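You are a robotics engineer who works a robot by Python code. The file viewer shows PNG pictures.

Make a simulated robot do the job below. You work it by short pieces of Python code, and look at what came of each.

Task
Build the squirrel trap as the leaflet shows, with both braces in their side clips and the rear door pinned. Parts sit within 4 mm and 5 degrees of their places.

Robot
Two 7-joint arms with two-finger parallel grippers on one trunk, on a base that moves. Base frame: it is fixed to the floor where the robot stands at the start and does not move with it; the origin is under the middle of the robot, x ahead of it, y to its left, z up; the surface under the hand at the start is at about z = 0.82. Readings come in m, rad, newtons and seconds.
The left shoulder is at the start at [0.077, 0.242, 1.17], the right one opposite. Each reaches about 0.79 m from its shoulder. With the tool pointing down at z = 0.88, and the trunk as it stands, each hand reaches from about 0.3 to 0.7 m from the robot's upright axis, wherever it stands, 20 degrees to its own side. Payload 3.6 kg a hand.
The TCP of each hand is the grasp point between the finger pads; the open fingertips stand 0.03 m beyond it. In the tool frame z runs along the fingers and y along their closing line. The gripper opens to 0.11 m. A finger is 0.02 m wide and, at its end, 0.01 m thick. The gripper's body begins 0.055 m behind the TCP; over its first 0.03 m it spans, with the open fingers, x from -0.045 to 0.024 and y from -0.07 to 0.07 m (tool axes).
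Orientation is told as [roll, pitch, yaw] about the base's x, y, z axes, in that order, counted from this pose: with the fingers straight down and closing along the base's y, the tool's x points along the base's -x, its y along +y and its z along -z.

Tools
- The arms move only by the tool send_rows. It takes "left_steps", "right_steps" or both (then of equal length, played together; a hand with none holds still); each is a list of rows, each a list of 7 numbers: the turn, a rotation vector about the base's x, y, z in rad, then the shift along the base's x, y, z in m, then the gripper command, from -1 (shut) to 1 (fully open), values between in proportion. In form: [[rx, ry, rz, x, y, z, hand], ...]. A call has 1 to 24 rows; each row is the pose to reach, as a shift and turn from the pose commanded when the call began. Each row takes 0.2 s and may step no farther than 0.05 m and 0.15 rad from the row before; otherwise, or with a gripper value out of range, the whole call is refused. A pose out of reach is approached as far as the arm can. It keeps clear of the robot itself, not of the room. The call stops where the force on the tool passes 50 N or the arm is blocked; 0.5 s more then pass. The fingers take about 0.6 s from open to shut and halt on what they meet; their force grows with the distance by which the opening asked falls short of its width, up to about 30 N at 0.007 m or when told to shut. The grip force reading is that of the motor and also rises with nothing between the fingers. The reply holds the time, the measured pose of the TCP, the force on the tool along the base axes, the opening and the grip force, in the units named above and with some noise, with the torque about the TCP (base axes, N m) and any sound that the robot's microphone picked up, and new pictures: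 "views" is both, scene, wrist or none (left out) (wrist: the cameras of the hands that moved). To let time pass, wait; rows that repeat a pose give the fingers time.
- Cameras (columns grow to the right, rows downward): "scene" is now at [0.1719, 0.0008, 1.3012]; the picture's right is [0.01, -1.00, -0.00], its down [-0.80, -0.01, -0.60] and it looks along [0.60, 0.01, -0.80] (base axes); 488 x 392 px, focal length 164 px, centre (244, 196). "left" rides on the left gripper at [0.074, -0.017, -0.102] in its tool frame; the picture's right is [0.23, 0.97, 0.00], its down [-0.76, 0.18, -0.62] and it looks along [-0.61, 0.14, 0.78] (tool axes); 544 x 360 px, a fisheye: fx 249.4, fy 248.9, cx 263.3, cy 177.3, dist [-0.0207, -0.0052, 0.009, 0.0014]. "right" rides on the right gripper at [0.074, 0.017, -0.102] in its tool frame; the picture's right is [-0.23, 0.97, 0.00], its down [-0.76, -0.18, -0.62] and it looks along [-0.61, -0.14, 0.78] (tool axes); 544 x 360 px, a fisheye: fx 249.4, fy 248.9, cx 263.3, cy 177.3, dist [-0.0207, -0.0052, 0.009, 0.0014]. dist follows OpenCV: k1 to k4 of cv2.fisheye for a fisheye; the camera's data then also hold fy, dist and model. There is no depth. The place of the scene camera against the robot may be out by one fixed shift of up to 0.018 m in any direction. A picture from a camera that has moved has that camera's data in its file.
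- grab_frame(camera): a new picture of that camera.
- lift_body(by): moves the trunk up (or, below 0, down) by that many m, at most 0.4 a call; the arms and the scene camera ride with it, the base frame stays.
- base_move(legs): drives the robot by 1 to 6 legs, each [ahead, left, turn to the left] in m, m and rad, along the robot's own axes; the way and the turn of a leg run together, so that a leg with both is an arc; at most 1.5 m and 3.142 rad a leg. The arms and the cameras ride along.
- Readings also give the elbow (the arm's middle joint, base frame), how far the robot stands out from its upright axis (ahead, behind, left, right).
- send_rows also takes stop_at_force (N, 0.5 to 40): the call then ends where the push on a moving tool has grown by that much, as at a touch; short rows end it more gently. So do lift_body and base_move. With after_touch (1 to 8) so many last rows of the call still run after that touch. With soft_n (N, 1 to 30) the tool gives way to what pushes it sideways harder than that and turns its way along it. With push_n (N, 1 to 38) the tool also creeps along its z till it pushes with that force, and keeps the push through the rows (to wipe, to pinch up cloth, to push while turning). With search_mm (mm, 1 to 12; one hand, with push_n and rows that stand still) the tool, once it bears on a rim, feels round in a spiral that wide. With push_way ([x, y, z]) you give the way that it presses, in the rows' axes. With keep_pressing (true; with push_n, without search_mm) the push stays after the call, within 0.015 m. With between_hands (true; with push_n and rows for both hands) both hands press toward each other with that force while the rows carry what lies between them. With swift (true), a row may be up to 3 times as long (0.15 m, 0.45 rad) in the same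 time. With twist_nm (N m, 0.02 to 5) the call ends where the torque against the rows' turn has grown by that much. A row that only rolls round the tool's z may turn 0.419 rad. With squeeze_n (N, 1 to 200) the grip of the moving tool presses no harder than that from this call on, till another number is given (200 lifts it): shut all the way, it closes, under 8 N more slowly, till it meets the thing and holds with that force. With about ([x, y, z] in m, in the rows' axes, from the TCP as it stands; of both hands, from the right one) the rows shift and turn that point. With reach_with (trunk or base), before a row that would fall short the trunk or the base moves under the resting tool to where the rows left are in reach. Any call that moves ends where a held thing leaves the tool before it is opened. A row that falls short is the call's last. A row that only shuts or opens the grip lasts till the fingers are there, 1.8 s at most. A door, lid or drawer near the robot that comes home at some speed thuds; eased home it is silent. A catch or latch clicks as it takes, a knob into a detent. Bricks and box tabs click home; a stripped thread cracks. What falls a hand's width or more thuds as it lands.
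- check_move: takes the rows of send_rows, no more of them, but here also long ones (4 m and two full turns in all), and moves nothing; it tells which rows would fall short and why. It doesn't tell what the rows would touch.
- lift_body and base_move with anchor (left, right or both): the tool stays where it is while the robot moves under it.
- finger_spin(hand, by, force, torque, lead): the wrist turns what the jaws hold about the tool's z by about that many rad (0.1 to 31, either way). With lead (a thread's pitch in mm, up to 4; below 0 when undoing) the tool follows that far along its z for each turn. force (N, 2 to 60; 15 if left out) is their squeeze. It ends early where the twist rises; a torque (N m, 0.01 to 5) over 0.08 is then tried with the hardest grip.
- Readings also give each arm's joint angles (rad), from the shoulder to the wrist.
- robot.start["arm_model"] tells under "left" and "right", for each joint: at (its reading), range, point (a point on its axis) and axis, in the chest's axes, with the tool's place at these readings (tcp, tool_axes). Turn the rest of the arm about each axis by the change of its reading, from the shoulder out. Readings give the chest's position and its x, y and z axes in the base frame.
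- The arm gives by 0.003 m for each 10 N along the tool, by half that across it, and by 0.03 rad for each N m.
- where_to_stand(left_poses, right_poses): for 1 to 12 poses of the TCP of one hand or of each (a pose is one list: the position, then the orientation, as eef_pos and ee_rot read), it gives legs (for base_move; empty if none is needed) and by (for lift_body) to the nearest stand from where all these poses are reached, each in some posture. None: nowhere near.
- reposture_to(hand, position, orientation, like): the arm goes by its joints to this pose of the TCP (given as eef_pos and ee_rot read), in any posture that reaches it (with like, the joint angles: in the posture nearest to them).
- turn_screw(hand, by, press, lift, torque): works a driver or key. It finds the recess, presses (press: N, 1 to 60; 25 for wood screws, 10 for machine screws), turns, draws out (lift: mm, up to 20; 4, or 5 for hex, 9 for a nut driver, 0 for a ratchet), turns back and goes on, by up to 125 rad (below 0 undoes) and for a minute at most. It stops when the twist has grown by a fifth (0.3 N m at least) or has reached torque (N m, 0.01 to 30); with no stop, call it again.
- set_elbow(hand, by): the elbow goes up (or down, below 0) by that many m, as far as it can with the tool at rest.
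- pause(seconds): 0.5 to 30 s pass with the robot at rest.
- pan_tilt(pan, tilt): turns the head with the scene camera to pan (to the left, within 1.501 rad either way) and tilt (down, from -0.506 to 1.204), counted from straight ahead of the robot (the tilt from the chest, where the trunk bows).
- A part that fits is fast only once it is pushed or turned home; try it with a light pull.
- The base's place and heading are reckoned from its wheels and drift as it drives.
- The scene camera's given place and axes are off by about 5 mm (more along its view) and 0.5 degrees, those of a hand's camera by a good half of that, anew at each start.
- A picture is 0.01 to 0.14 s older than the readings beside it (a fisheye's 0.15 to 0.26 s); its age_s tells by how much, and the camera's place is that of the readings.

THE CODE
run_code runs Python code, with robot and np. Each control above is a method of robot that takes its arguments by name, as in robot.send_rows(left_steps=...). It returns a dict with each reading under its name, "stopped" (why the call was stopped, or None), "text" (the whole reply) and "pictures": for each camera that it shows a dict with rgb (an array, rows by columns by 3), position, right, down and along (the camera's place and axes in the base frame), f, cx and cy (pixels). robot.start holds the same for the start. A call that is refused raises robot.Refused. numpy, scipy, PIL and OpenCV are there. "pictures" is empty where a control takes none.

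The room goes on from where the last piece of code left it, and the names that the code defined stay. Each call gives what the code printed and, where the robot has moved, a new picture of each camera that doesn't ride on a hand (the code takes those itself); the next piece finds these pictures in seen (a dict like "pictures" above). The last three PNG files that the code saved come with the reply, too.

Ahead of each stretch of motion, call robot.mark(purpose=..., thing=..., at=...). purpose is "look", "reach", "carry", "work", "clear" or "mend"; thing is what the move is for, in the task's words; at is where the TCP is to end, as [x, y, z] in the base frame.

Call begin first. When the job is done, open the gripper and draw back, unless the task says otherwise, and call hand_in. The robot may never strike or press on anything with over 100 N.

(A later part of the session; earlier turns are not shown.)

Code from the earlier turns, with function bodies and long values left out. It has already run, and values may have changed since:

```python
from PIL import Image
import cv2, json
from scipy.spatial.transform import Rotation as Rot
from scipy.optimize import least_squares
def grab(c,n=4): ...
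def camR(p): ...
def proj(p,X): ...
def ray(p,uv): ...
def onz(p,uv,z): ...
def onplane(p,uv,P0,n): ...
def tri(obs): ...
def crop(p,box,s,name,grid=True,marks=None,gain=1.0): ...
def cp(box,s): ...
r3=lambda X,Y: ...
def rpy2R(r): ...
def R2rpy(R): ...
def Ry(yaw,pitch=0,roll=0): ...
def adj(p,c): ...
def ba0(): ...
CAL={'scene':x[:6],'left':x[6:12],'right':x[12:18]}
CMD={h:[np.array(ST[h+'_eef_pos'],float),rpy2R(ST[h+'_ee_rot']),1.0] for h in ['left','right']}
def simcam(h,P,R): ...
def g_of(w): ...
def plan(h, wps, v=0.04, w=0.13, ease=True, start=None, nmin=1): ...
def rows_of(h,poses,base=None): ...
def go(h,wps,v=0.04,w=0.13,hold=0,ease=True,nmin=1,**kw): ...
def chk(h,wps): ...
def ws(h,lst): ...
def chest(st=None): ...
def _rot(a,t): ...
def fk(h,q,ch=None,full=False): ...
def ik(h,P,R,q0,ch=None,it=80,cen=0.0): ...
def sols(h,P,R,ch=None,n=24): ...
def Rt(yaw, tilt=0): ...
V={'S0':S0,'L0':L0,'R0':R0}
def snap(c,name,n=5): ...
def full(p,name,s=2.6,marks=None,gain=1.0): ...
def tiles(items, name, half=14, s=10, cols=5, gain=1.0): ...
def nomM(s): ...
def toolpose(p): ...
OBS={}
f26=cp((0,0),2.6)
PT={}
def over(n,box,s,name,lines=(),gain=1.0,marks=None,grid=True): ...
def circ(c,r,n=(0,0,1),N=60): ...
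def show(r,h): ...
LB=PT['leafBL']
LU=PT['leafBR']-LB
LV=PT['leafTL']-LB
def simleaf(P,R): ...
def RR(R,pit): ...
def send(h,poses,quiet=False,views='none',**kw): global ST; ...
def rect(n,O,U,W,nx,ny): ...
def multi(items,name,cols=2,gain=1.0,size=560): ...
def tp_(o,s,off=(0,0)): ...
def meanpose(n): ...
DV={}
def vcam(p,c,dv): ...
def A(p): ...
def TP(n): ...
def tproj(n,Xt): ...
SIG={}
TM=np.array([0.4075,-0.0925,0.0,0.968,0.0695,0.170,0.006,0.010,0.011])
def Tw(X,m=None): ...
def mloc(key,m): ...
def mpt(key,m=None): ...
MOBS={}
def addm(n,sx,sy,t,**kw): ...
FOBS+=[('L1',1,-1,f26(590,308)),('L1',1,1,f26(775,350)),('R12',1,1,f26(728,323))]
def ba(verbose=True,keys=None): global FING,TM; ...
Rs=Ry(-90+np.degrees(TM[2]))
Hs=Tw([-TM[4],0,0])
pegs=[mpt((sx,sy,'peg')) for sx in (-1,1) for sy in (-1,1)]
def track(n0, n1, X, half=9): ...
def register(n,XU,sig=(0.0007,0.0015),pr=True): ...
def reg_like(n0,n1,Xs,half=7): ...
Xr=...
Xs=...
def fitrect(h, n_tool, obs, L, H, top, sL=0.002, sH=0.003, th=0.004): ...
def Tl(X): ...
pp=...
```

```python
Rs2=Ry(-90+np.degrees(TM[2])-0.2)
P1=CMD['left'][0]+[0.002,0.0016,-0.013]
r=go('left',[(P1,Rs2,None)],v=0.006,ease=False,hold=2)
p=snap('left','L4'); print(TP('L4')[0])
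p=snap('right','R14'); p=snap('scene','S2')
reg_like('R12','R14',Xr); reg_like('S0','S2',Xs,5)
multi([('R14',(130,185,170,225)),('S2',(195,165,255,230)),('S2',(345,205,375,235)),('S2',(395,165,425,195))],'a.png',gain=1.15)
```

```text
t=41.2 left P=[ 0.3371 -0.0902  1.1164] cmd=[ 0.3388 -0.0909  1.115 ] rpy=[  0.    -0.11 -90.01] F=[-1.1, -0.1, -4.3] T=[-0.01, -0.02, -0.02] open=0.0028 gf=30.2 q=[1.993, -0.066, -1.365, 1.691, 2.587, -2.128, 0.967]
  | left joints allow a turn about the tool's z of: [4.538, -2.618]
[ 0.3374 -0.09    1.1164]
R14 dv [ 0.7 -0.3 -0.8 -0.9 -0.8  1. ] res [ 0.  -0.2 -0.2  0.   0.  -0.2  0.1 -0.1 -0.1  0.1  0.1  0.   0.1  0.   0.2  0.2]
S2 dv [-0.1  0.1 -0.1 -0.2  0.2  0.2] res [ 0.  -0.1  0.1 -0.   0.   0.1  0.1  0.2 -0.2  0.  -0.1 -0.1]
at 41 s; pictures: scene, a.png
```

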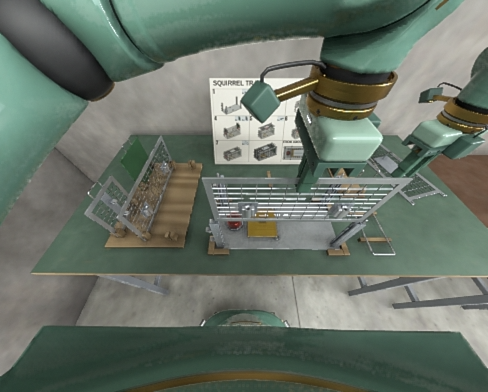

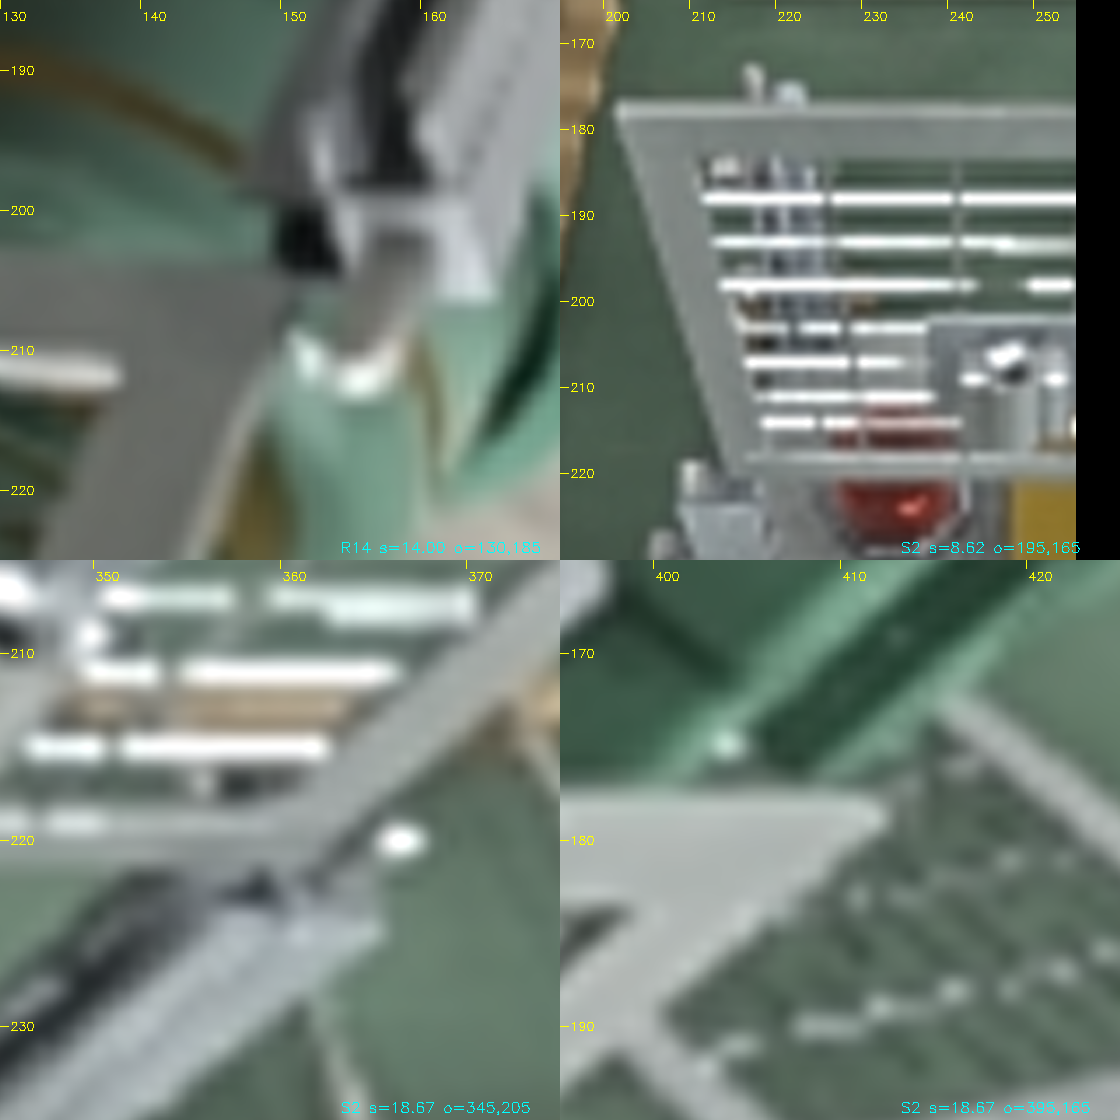

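```python
pp=fitrect('left','L4',[('S2',(1,0,-1),(201.3,178.6)),('S2',(-1,0,-1),(412.7,178.9)),('S2',(1,1,-1),(214.8,221.0)),('S2',(-1,1,-1),(359.3,221.7)),('R14',(-1,1,1),(151.0,204.4))],0.324,0.1395,0.005)
for k in [(1,0,0),(-1,0,0),(1,1,0),(-1,1,0)]: print(k,Tl(pp(k))*1000)
```

```text
fit [-0.0006 -0.0002 -0.0002 -0.0005 -0.0019  0.0005 -0.0012  0.0062 -0.0036  0.3244  0.1404] res [-0.  -0.3 -0.3 -0.1  0.   0.1  1.4  0.2 -0.1 -0.1]
(1, 0, 0) [-69.5243 163.2152 143.0259]
(-1, 0, 0) [ -70.3501 -161.1907  145.3755]
(1, 1, 0) [-69.0036 162.1968   2.6022]
(-1, 1, 0) [ -69.8294 -162.2091    4.9517]
at 41 s; pictures: none, as the robot has not moved
```

```python
P1=CMD['left'][0]+[-0.0003,-0.0005,0]
robot.mark(purpose='carry',thing='first side panel',at=[0.337,-0.092,0.971])
r=go('left',[([P1[0],P1[1],0.965],Rs2,None)],v=0.007,ease=False,stop_at_force=10)
p=snap('left','L5'); print(TP('L5')[0])
p=snap('right','R15')
full('L5','a.png',marks=pegs); full('R15','b.png',marks=pegs)
```

```text
t=48.0 left P=[ 0.3379 -0.0909  0.9702] cmd=[ 0.3385 -0.0913  0.9702] rpy=[ -0.11   0.   -89.9 ] F=[-0.9, 0.5, -4.0] T=[0.03, 0.02, 0.14] open=0.0028 gf=30.4 q=[1.642, -0.058, -1.525, 1.791, 2.162, -2.009, 0.941]
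  | left joints allow a turn about the tool's z of: [4.363, -2.967] | stopped in row 22 (left hand): the force on the tool changed by as much as was asked; the commanded pose now lies on the row's line, as far along as the tool got
[ 0.338  -0.0915  0.9701]
at 48 s; pictures: scene, a.png, b.png
```

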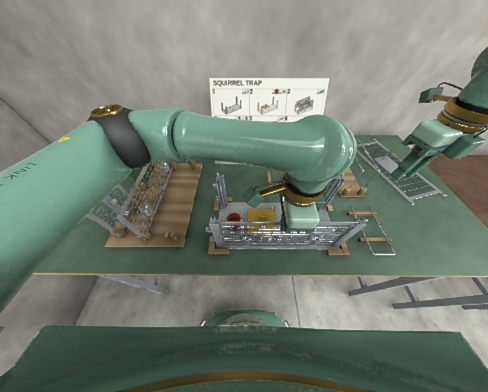

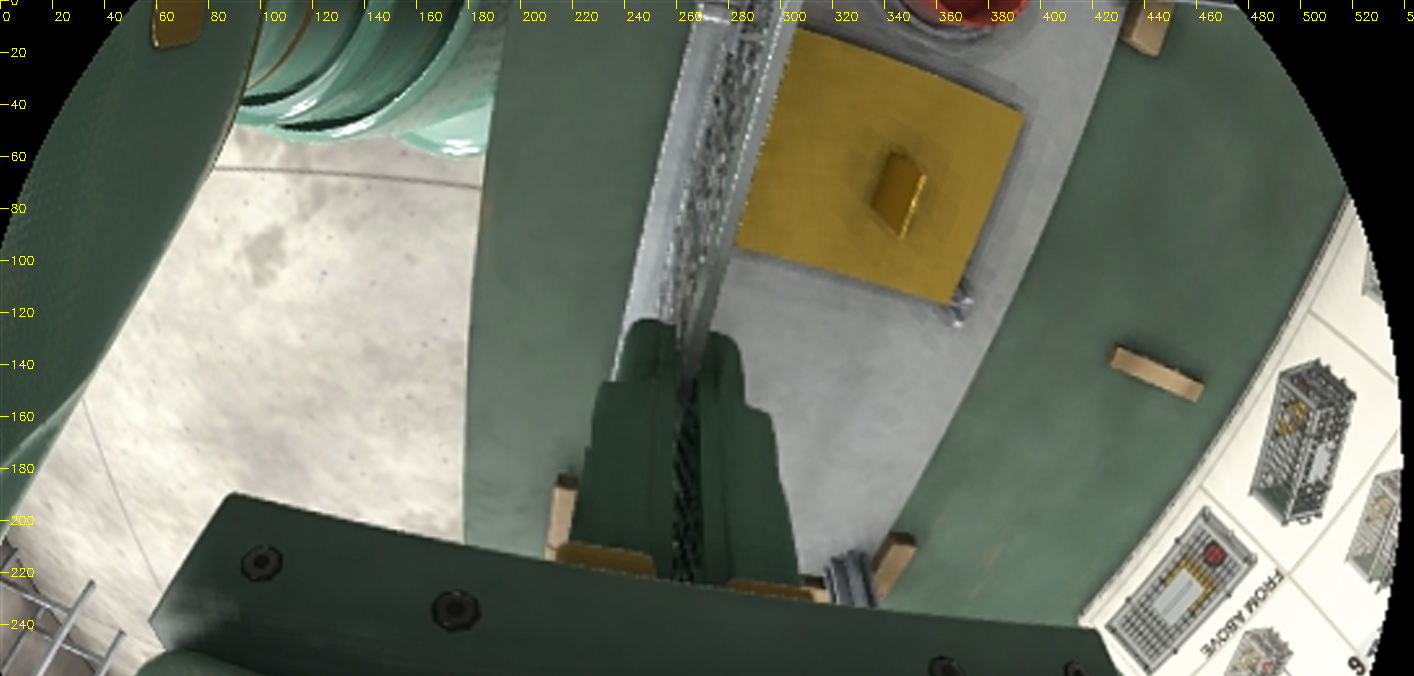

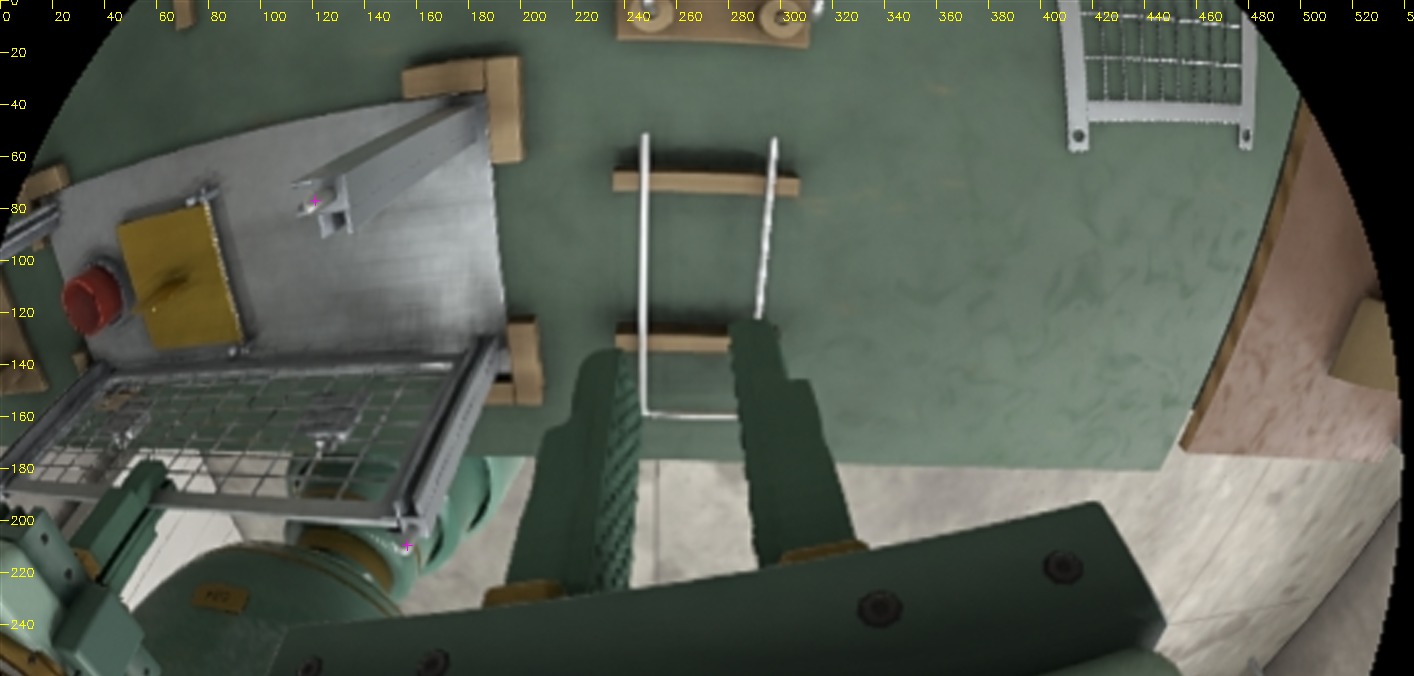

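```python
P0=CMD['left'][0]; R2_=Ry(-179.5); G2=np.array([0.503,0.2955,0.974]); Hf=Tw([TM[4],0,0])
pre=[(P0+[0,0,0.05],Rs2,None),([0.40,0.08,1.07],Ry(-125),None),(G2+[0,0,0.08],R2_,g_of(0.036))]
chk('left',pre+[(G2,None,None),(G2+[0,0,0.16],None,None),([0.49,0.1,1.16],Ry(-135),None),([Hf[0],Hf[1],1.13],Rs,None),([Hf[0],Hf[1],0.97],Rs,None)])
```

```text
every row is in reach
at 48 s; pictures: scene
```

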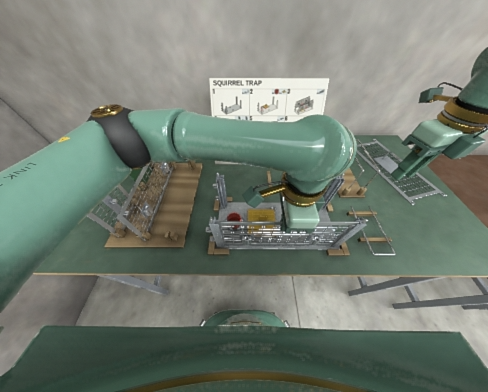

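```python
def release(h,w,wps,purpose_thing,n=2,**kw):
    P0,R0_,_=CMD[h]
    ps=[(P0,R0_,g_of(w))]*n+plan(h,wps,start=[P0,R0_,g_of(w)],**kw)
    return ps
def reach_after(h,ps,k,thing0,thing1,at):
    # first k rows are the let-go and draw back, the rest the reach
    robot.mark(purpose='clear',thing=thing0,at=[float(a) for a in ps[k-1][0]]); r=send(h,ps[:k],quiet=True)
    if r['stopped']: show(r,h); return r
    robot.mark(purpose='reach',thing=thing1,at=[float(a) for a in at]); return send(h,ps[k:])
robot.mark(purpose='clear',thing='first side panel',at=[float(a) for a in P0+[0,0,0.06]])
r=send('left',release('left',0.026,[(P0+[0,0.003,0.06],Rs2,None)],'',v=0.03,ease=False),quiet=True)
robot.mark(purpose='reach',thing='second side panel',at=[float(a) for a in G2])
r=go('left',[([0.40,0.08,1.07],Ry(-125),None),(G2+[0,0,0.085],R2_,g_of(0.036))],v=0.045,hold=2)
p=snap('left','L6'); print(TP('L6')[0])
full('L6','a.png',marks=[PT[k] for k in ['s2N','s2F','rdN','rdF','gdN']]+pegs)
```

```text
t=53.1 left P=[0.5015 0.2952 1.0584] cmd=[0.503  0.2955 1.059 ] rpy=[   0.17   -0.29 -179.28] F=[-0.4, 1.5, 0.3] T=[0.03, -0.01, -0.01] open=0.0358 gf=0.1 q=[1.628, 0.911, -1.178, 1.724, 2.482, -2.417, -1.407]
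  | left joints allow a turn about the tool's z of: [1.92, -5.061]
[0.5009 0.2951 1.0585]
at 53 s; pictures: scene, a.png
```

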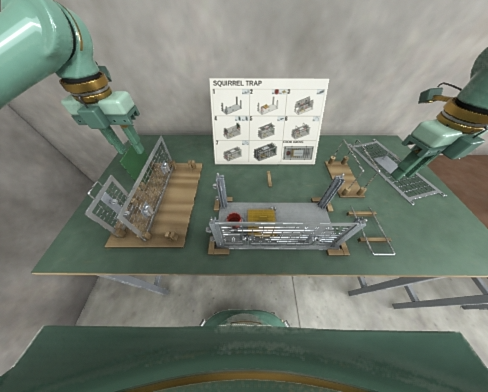

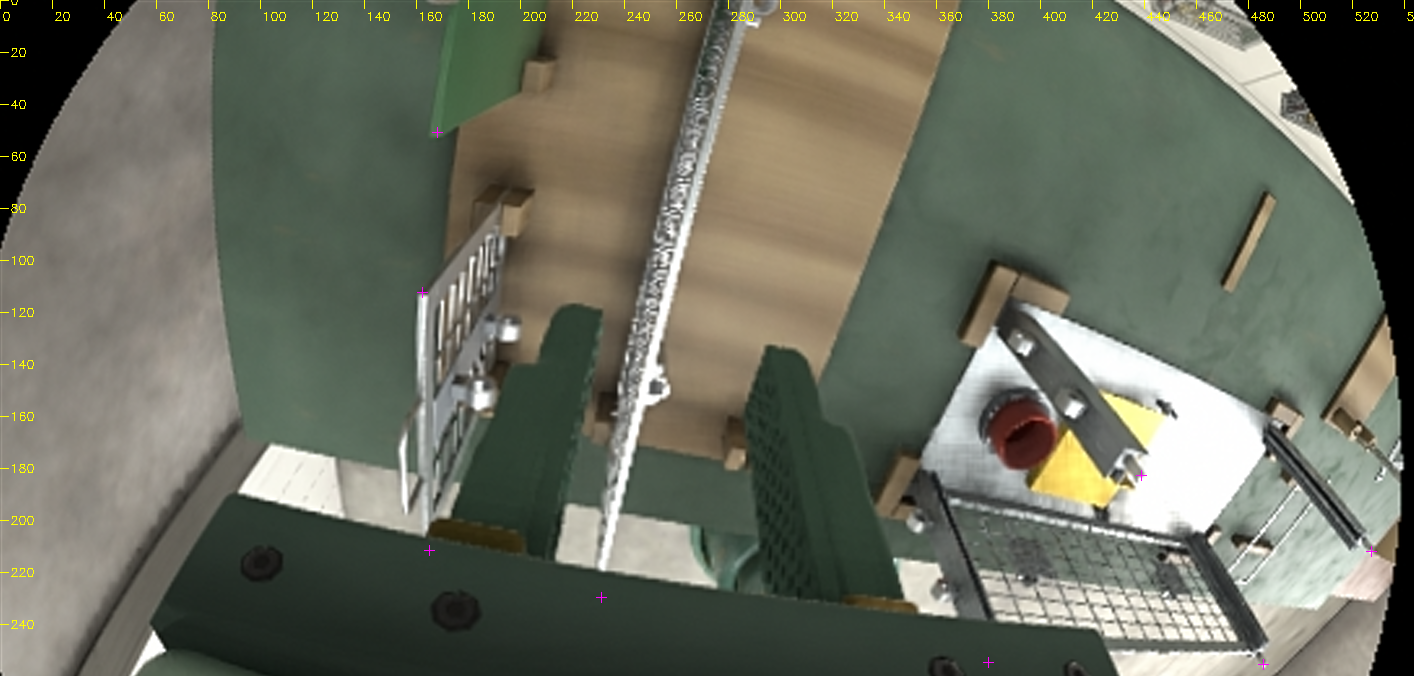

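```python
multi([('L6',(418,165,448,195)),('L6',(150,100,190,140)),('L6',(150,30,190,70)),('L6',(260,0,300,40)),('L6',(218,185,258,225)),('L2',(15,50,65,100))],'a.png',cols=3,size=480,gain=1.1)
multi([('L6',(472,235,502,265)),('L6',(510,192,540,222)),('L2',(455,155,495,195)),('L6',(140,145,200,205))],'b.png',cols=2,size=480,gain=1.1)
```

```text
at 53 s; pictures: a.png, b.png
```

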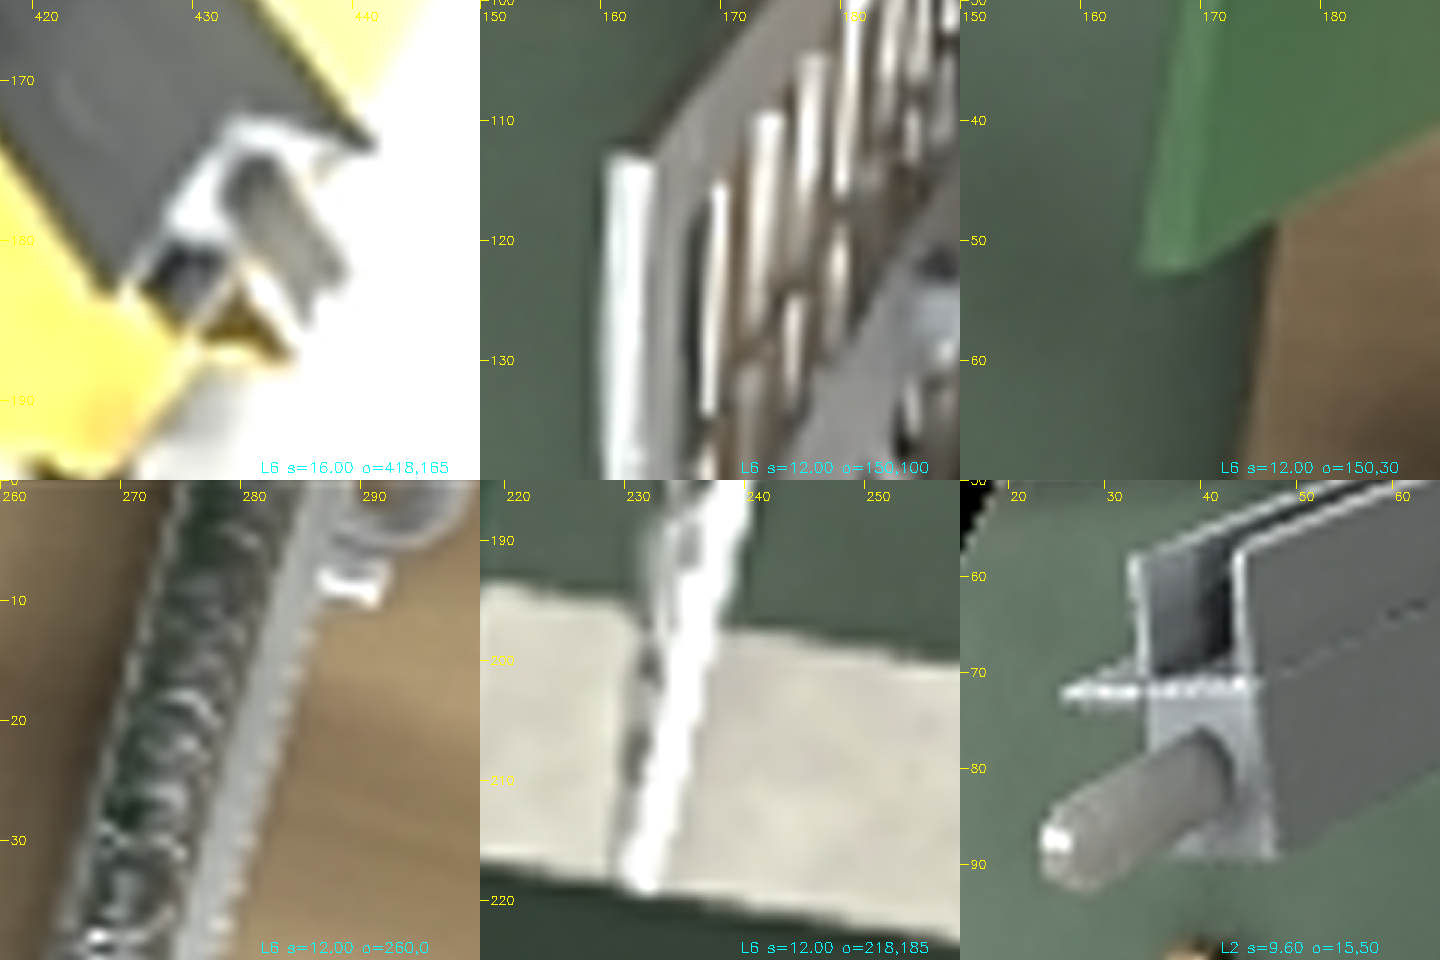

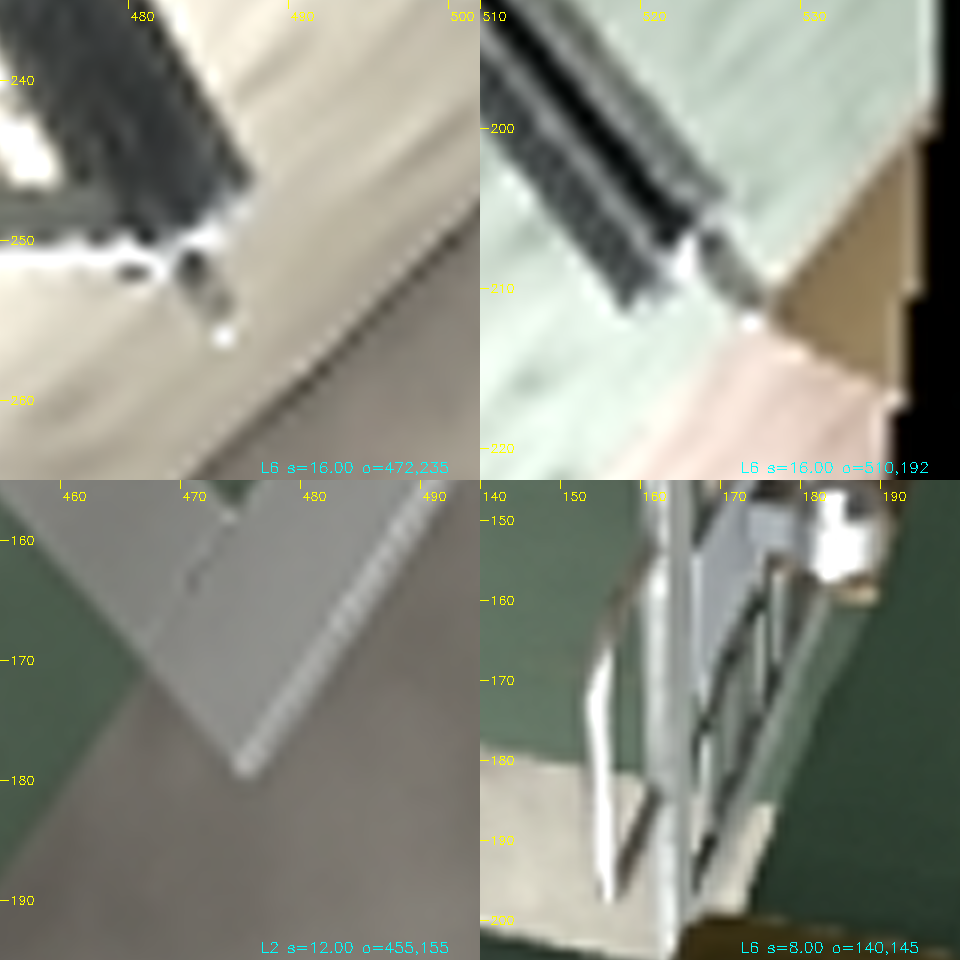

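```python
addm('L6',1,1,tp_((418,165),16),oc=(235,118),do=(118,298),so=(376,148),si=(296,355),di=(190,350),peg=(315,287))
addm('L6',-1,-1,tp_((472,235),16),peg=(219,322))
addm('L6',1,-1,tp_((510,192),16,(480,0)),peg=(748,306))
addm('L2',1,1,tp_((15,50),9.6,(960,480)),oc=(1278,857),do=(1242,553),di=(1135,556),si=(1062,692),ic=(1146,692),peg=(1080,853))
OBS['rdF']['L6']=tp_((150,100),12,(480,0))(631,155); OBS['rdF']['L2']=tp_((455,155),12,(0,480))(245,775)
OBS['gdN']['L6']=tp_((150,30),12,(960,0))(1168,274)
MOBS.setdefault('L3',{})[(1,-1,'peg')]=(326.3,213.3)
OBS['leafBL']['L3']=f26(1221,52); OBS['leafBR']['L3']=f26(1011,483); OBS['leafBL']['L2']=f26(449,504); OBS['leafBR']['L5']=f26(1079,617)
OBS['bearF']['L5']=f26(962,305); OBS['bearF']['L3']=f26(874,199)
SIG['L3']=[0.001]*3+[0.003]*3; SIG['L2']=[0.0007]*3+[0.003]*3
FOBS+=[('L6',1,-1,f26(602,311)),('L6',1,1,f26(765,346))]
ba(['s2N','s2F','rdN','rdF','gdN','leafBL','leafBR','bearF'])
for uv in [(286.6,0.5),(276.5,39.5),(238.3,185.5),(231.5,218.5)]: print(onz(A('L6'),uv,0.970))
```

```text
[[-0.0017  0.0123 -0.0034 -0.0005 -0.0005 -0.0011]
 [ 0.0019 -0.0002  0.0027  0.0011  0.0015 -0.0045]
 [-0.0002 -0.0013 -0.0032 -0.0027  0.0023  0.0024]] [0.0099 0.03   0.0011] rms 0.41141569198027766
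TM [ 0.4066 -0.092   0.0056  0.9658  0.0699  0.1701  0.0055  0.0086  0.012 ]
{'L0': [0.0, 0.1, -0.0, 0.1, 0.1, 0.4], 'L1': [0.3, -0.2, -0.4, -0.3, 0.0, 0.1], 'L2': [-0.3, -0.4, -0.1, -0.1, -0.4, -0.2], 'L3': [0.1, 0.3, 1.1, 0.0, 0.2, 0.7], 'L5': [-0.8, 0.1, -0.1, -0.1, 0.5, -0.7], 'L6': [0.4, -0.1, 0.2, -0.3, -0.3, -0.3], 'R0': [0.2, -0.2, 0.0, -0.1, -0.3, -0.4], 'R1': [0.3, 0.0, 0.1, -0.0, -0.5, -0.1], 'R12': [0.1, 0.2, 0.5, 0.4, -0.1, -0.3], 'R2': [-0.2, 0.0, -0.3, 0.0, 0.3, 0.2], 'R3': [-0.6, -3.0, 2.0, -1.1, 0.7, 3.1], 'R5': [-0.1, 0.1, -0.2, 0.3, 0.2, -0.0], 'R7': [-1.0, 0.0, 0.9, -1.1, -1.2, 2.2], 'R8': [-0.5, 0.1, 0.5, -1.2, 10.6, 0.2], 'R9': [0.0, 0.2, -0.2, 0.2, -0.4, -0.2], 'S0': [-0.0, 0.0, -0.0, -0.0, 0.0, 0.0]}
s2N [0.3417 0.2923 0.9704] S0:0.0,-0.0 L0:0.0,-0.0
s2F [0.6642 0.2962 0.9699] S0:-0.1,0.0 L0:-0.1,0.0
rdN [0.3499 0.3734 0.97  ] S0:0.2,0.0 L0:0.2,-0.0 L1:0.0,0.0
rdF [0.4758 0.3763 0.9691] S0:-0.1,-0.2 L0:0.1,0.3 L1:-0.7,-0.2 L6:-0.2,0.1 L2:-0.0,-0.0
gdN [0.5304 0.3755 0.9712] S0:-0.2,-0.0 L0:-0.1,0.0 L1:0.3,-0.1 L6:0.2,-0.1
leafBL [0.6836 0.1318 0.8249] S0:0.3,0.0 L0:0.1,-0.3 R0:0.0,-0.0 L3:0.1,0.1 L2:0.0,0.1
leafBR [ 0.6885 -0.2881  0.8243] S0:-0.2,0.2 L0:0.3,-0.0 R0:0.0,0.6 R3:0.1,-0.2 L1:0.0,-0.3 L3:-0.2,-0.1 L5:-0.3,2.0
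bearF [ 0.4578 -0.0906  0.8339] S0:0.0,-0.5 L0:-0.2,-0.0 R0:-0.1,0.6 R7:0.5,0.4 R9:-0.1,0.0 L5:-0.2,-1.0 L3:-0.5,-0.8
R7 -11ic:-0.4,0.4 -11so:-0.0,0.2 -11si:0.2,-0.2 -11di:1.0,-0.2 -11do:-0.2,-0.3 -11peg:-0.2,-0.1 11ic:0.4,-0.5 11do:-0.1,-0.2 11di:1.1,0.2 11si:-0.6,0.5 11so:-0.2,0.2 11peg:-0.7,0.0
R3 -11ic:0.4,-0.1 -11do:0.5,0.1 -11di:-0.2,0.5 -11si:0.2,-1.6 -11so:-0.3,1.4 -11peg:-0.6,-0.2
R12 1-1oc:-0.8,-0.1 1-1do:-0.1,1.1 1-1di:-0.2,-0.1 1-1so:0.2,-0.1 1-1peg:1.1,-0.2 -1-1oc:0.1,-0.0 -1-1so:0.2,-0.2 -1-1di:-0.3,0.1 -1-1do:-0.3,0.2 -1-1peg:0.3,0.8
L1 11oc:-0.8,0.0 11do:-0.1,0.3 11di:0.3,0.2 11si:-0.4,-0.2 11so:0.2,-0.3 11peg:0.3,0.8
S0 -11peg:0.2,1.7 11peg:-0.2,0.1 1-1peg:0.1,0.2 -1-1peg:-0.3,-0.3
L0 11peg:0.6,-0.2 1-1peg:0.4,0.3
R0 11peg:0.1,0.1 1-1peg:-0.1,-0.4 -1-1peg:-0.0,0.3
L6 11oc:0.1,-0.4 11do:-0.9,0.9 11so:0.7,1.1 11si:1.3,-5.4 11di:-0.2,-0.9 11peg:0.1,-0.1 -1-1peg:-0.3,0.1 1-1peg:-0.1,0.4
L2 11oc:-0.5,-0.0 11do:-0.2,0.1 11di:-0.0,0.1 11si:0.5,0.1 11ic:0.3,0.1 11peg:-0.1,-0.7
L3 1-1peg:0.6,0.7
[0.5867 0.2973 0.97  ]
[0.5554 0.2964 0.97  ]
[0.4124 0.2962 0.97  ]
[0.3617 0.295  0.97  ]
at 53 s; pictures: none, as the robot has not moved
```

```python
del MOBS['L6'][(1,1,'si')]
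G2=np.array([0.5042,0.2963,0.974]); R2_=Ry(-179.7)
robot.mark(purpose='reach',thing='second side panel',at=[float(a) for a in G2])
ps=plan('left',[(G2+[0,0,0.04],R2_,g_of(0.03)),(G2,R2_,g_of(0.026))],v=0.03)
ps+=[(G2,R2_,-1)]*3
r=send('left',ps)
p=snap('left','L7'); print(TP('L7')[0])
full('L7','a.png',marks=[PT[k] for k in ['s2N','s2F','rdN','rdF','gdN']]+pegs)
```

```text
t=55.4 left P=[0.5034 0.2971 0.9745] cmd=[0.5042 0.2963 0.974 ] rpy=[  -0.17    0.   -179.62] F=[1.0, 0.9, 0.1] T=[0.1, -0.06, -0.04] open=0.0027 gf=30.0 q=[1.363, 0.911, -1.086, 1.758, 2.192, -2.255, -1.555]
  | left joints allow a turn about the tool's z of: [1.745, -4.887]
[0.5029 0.297  0.974 ]
at 55 s; pictures: scene, a.png
```

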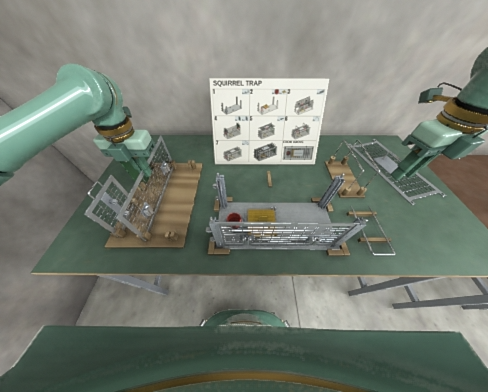

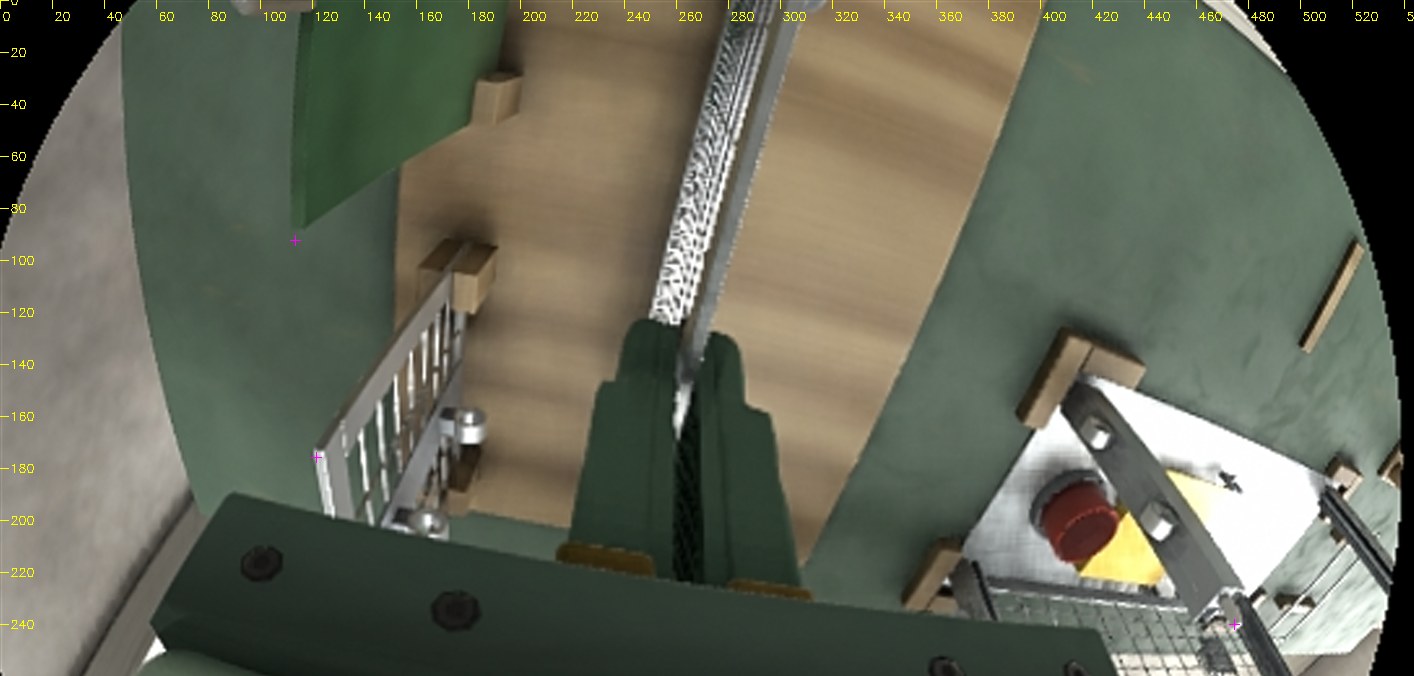

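```python
Hf=Tw([TM[4],0,0]); Rs=Ry(-90+np.degrees(TM[2])); print(Hf)
robot.mark(purpose='carry',thing='second side panel',at=[float(Hf[0]),float(Hf[1]),0.97])
r=go('left',[([0.5035,0.2968,1.02],None,None),([0.502,0.285,1.125],Ry(-179),None),([0.49,0.10,1.165],Ry(-135),None),([Hf[0]+0.001,Hf[1]+0.006,1.152],Rs,None),([Hf[0]+0.0015,Hf[1],1.120],Rs,None)],v=0.04,w=0.11,hold=2)
p=snap('left','L8'); print(TP('L8')[0])
p=snap('right','R16'); p=snap('scene','S3')
reg_like('R12','R16',Xr); reg_like('S0','S3',Xs,5)
full('L8','a.png',marks=pegs); full('R16','b.png',marks=pegs)
crop(V['S3'],(190,110,400,260),6.5,'c.png')
```

```text
[ 0.4765 -0.0916  0.9658]
t=60.1 left P=[ 0.4772 -0.0915  1.1206] cmd=[ 0.478  -0.0916  1.12  ] rpy=[  0.    -0.23 -89.84] F=[2.0, 0.2, -4.1] T=[-0.02, 0.03, -0.01] open=0.0027 gf=30.0 q=[2.14, -0.124, -1.674, 1.136, 2.641, -1.955, 0.318]
  | left joints allow a turn about the tool's z of: [4.014, -2.793]
[ 0.4772 -0.0913  1.1204]
R16 dv [ 1.1 -0.2 -0.5 -0.8 -1.1  0.8] res [ 0.  -0.1 -0.2  0.   0.  -0.3  0.1 -0.1  0.1  0.1  0.2  0.1]
S3 dv [-0.2  0.1  0.1 -0.1  0.2  0.4] res [ 0.1 -0.  -0.  -0.  -0.   0.1 -0.1  0.   0.  -0. ]
at 60 s; pictures: scene, a.png, b.png, c.png
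```

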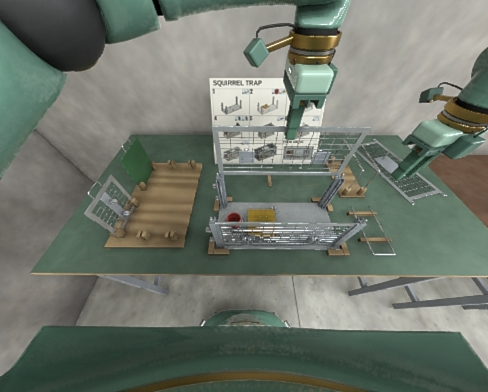

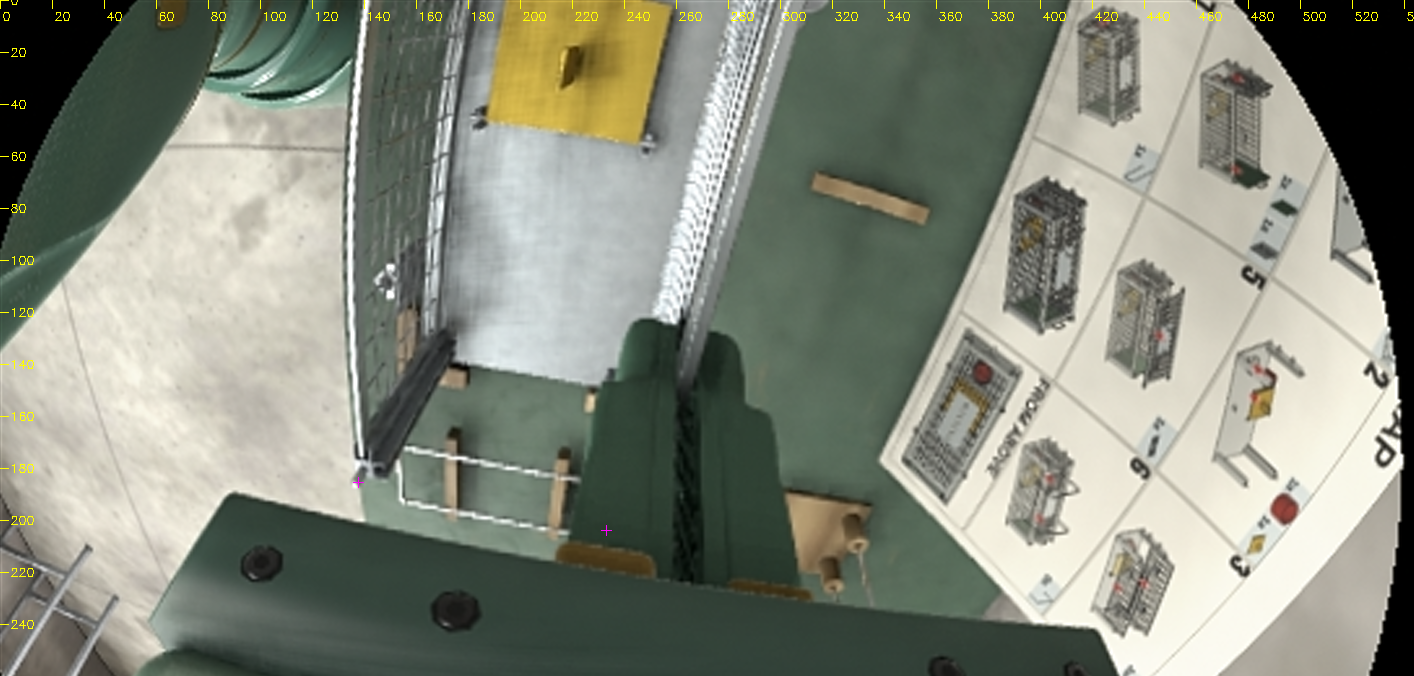

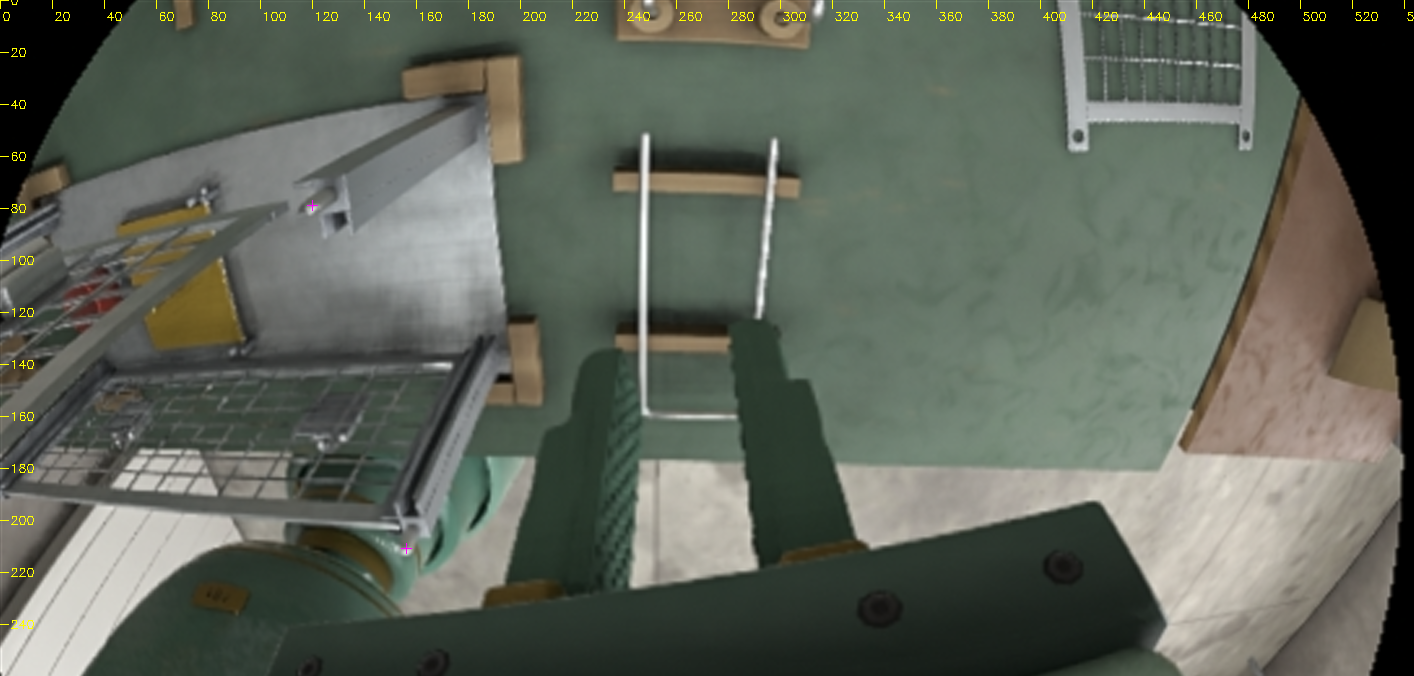

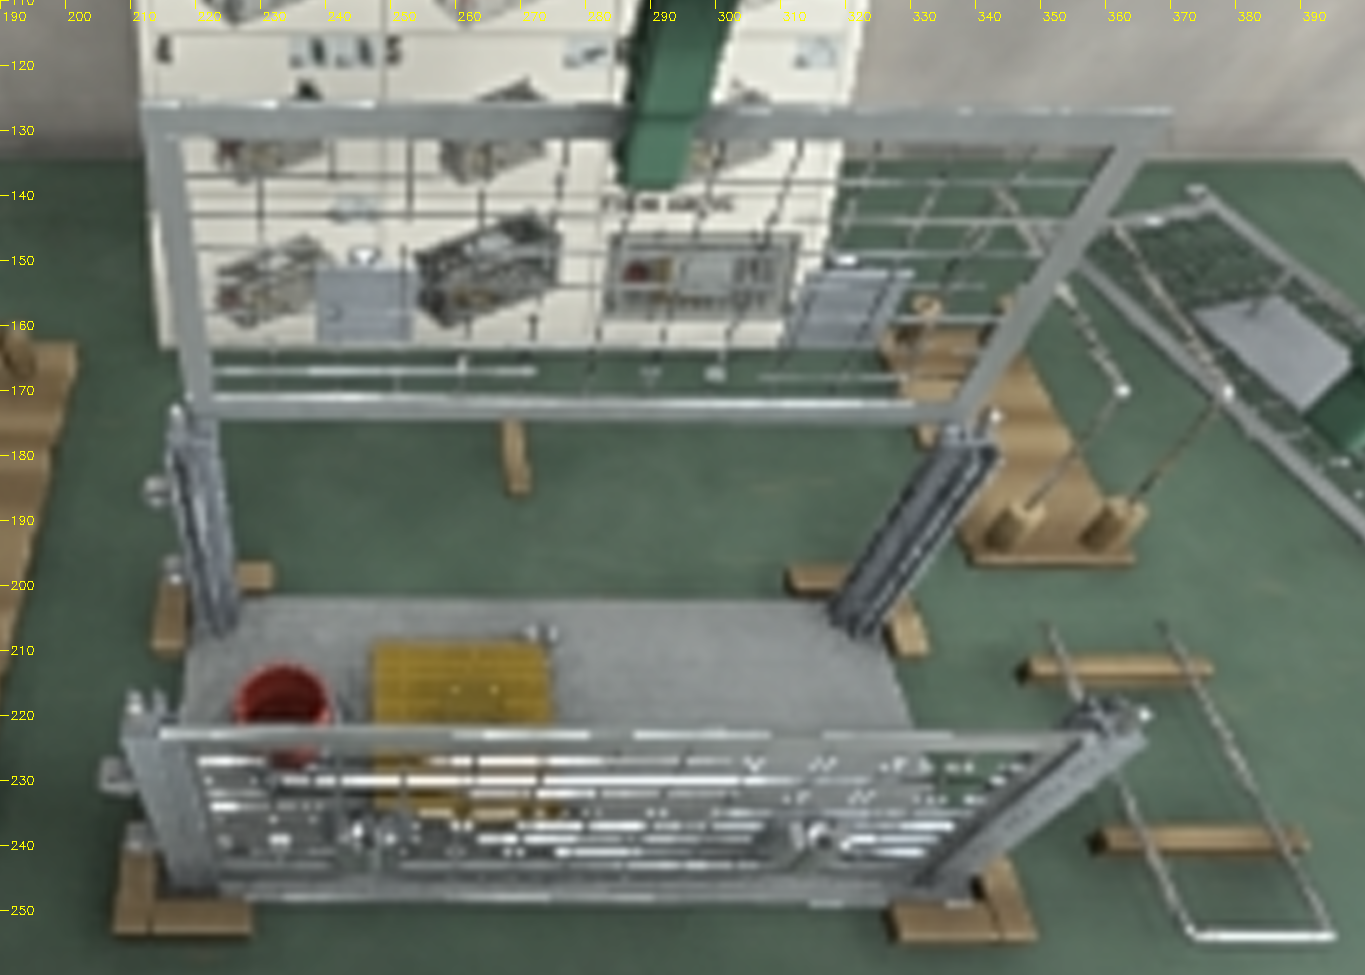

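```python
multi([('R16',(95,60,135,100)),('S3',(205,118,225,138)),('S3',(358,118,378,138)),('S3',(210,164,230,184)),('S3',(328,164,348,184)),('R16',(0,125,60,185))],'a.png',cols=3,size=480,gain=1.1)
Image.fromarray(rect('L8',LB+LV,LU,-LV,1500,1080)).save('b.png')
```

```text
at 60 s; pictures: a.png, b.png
```

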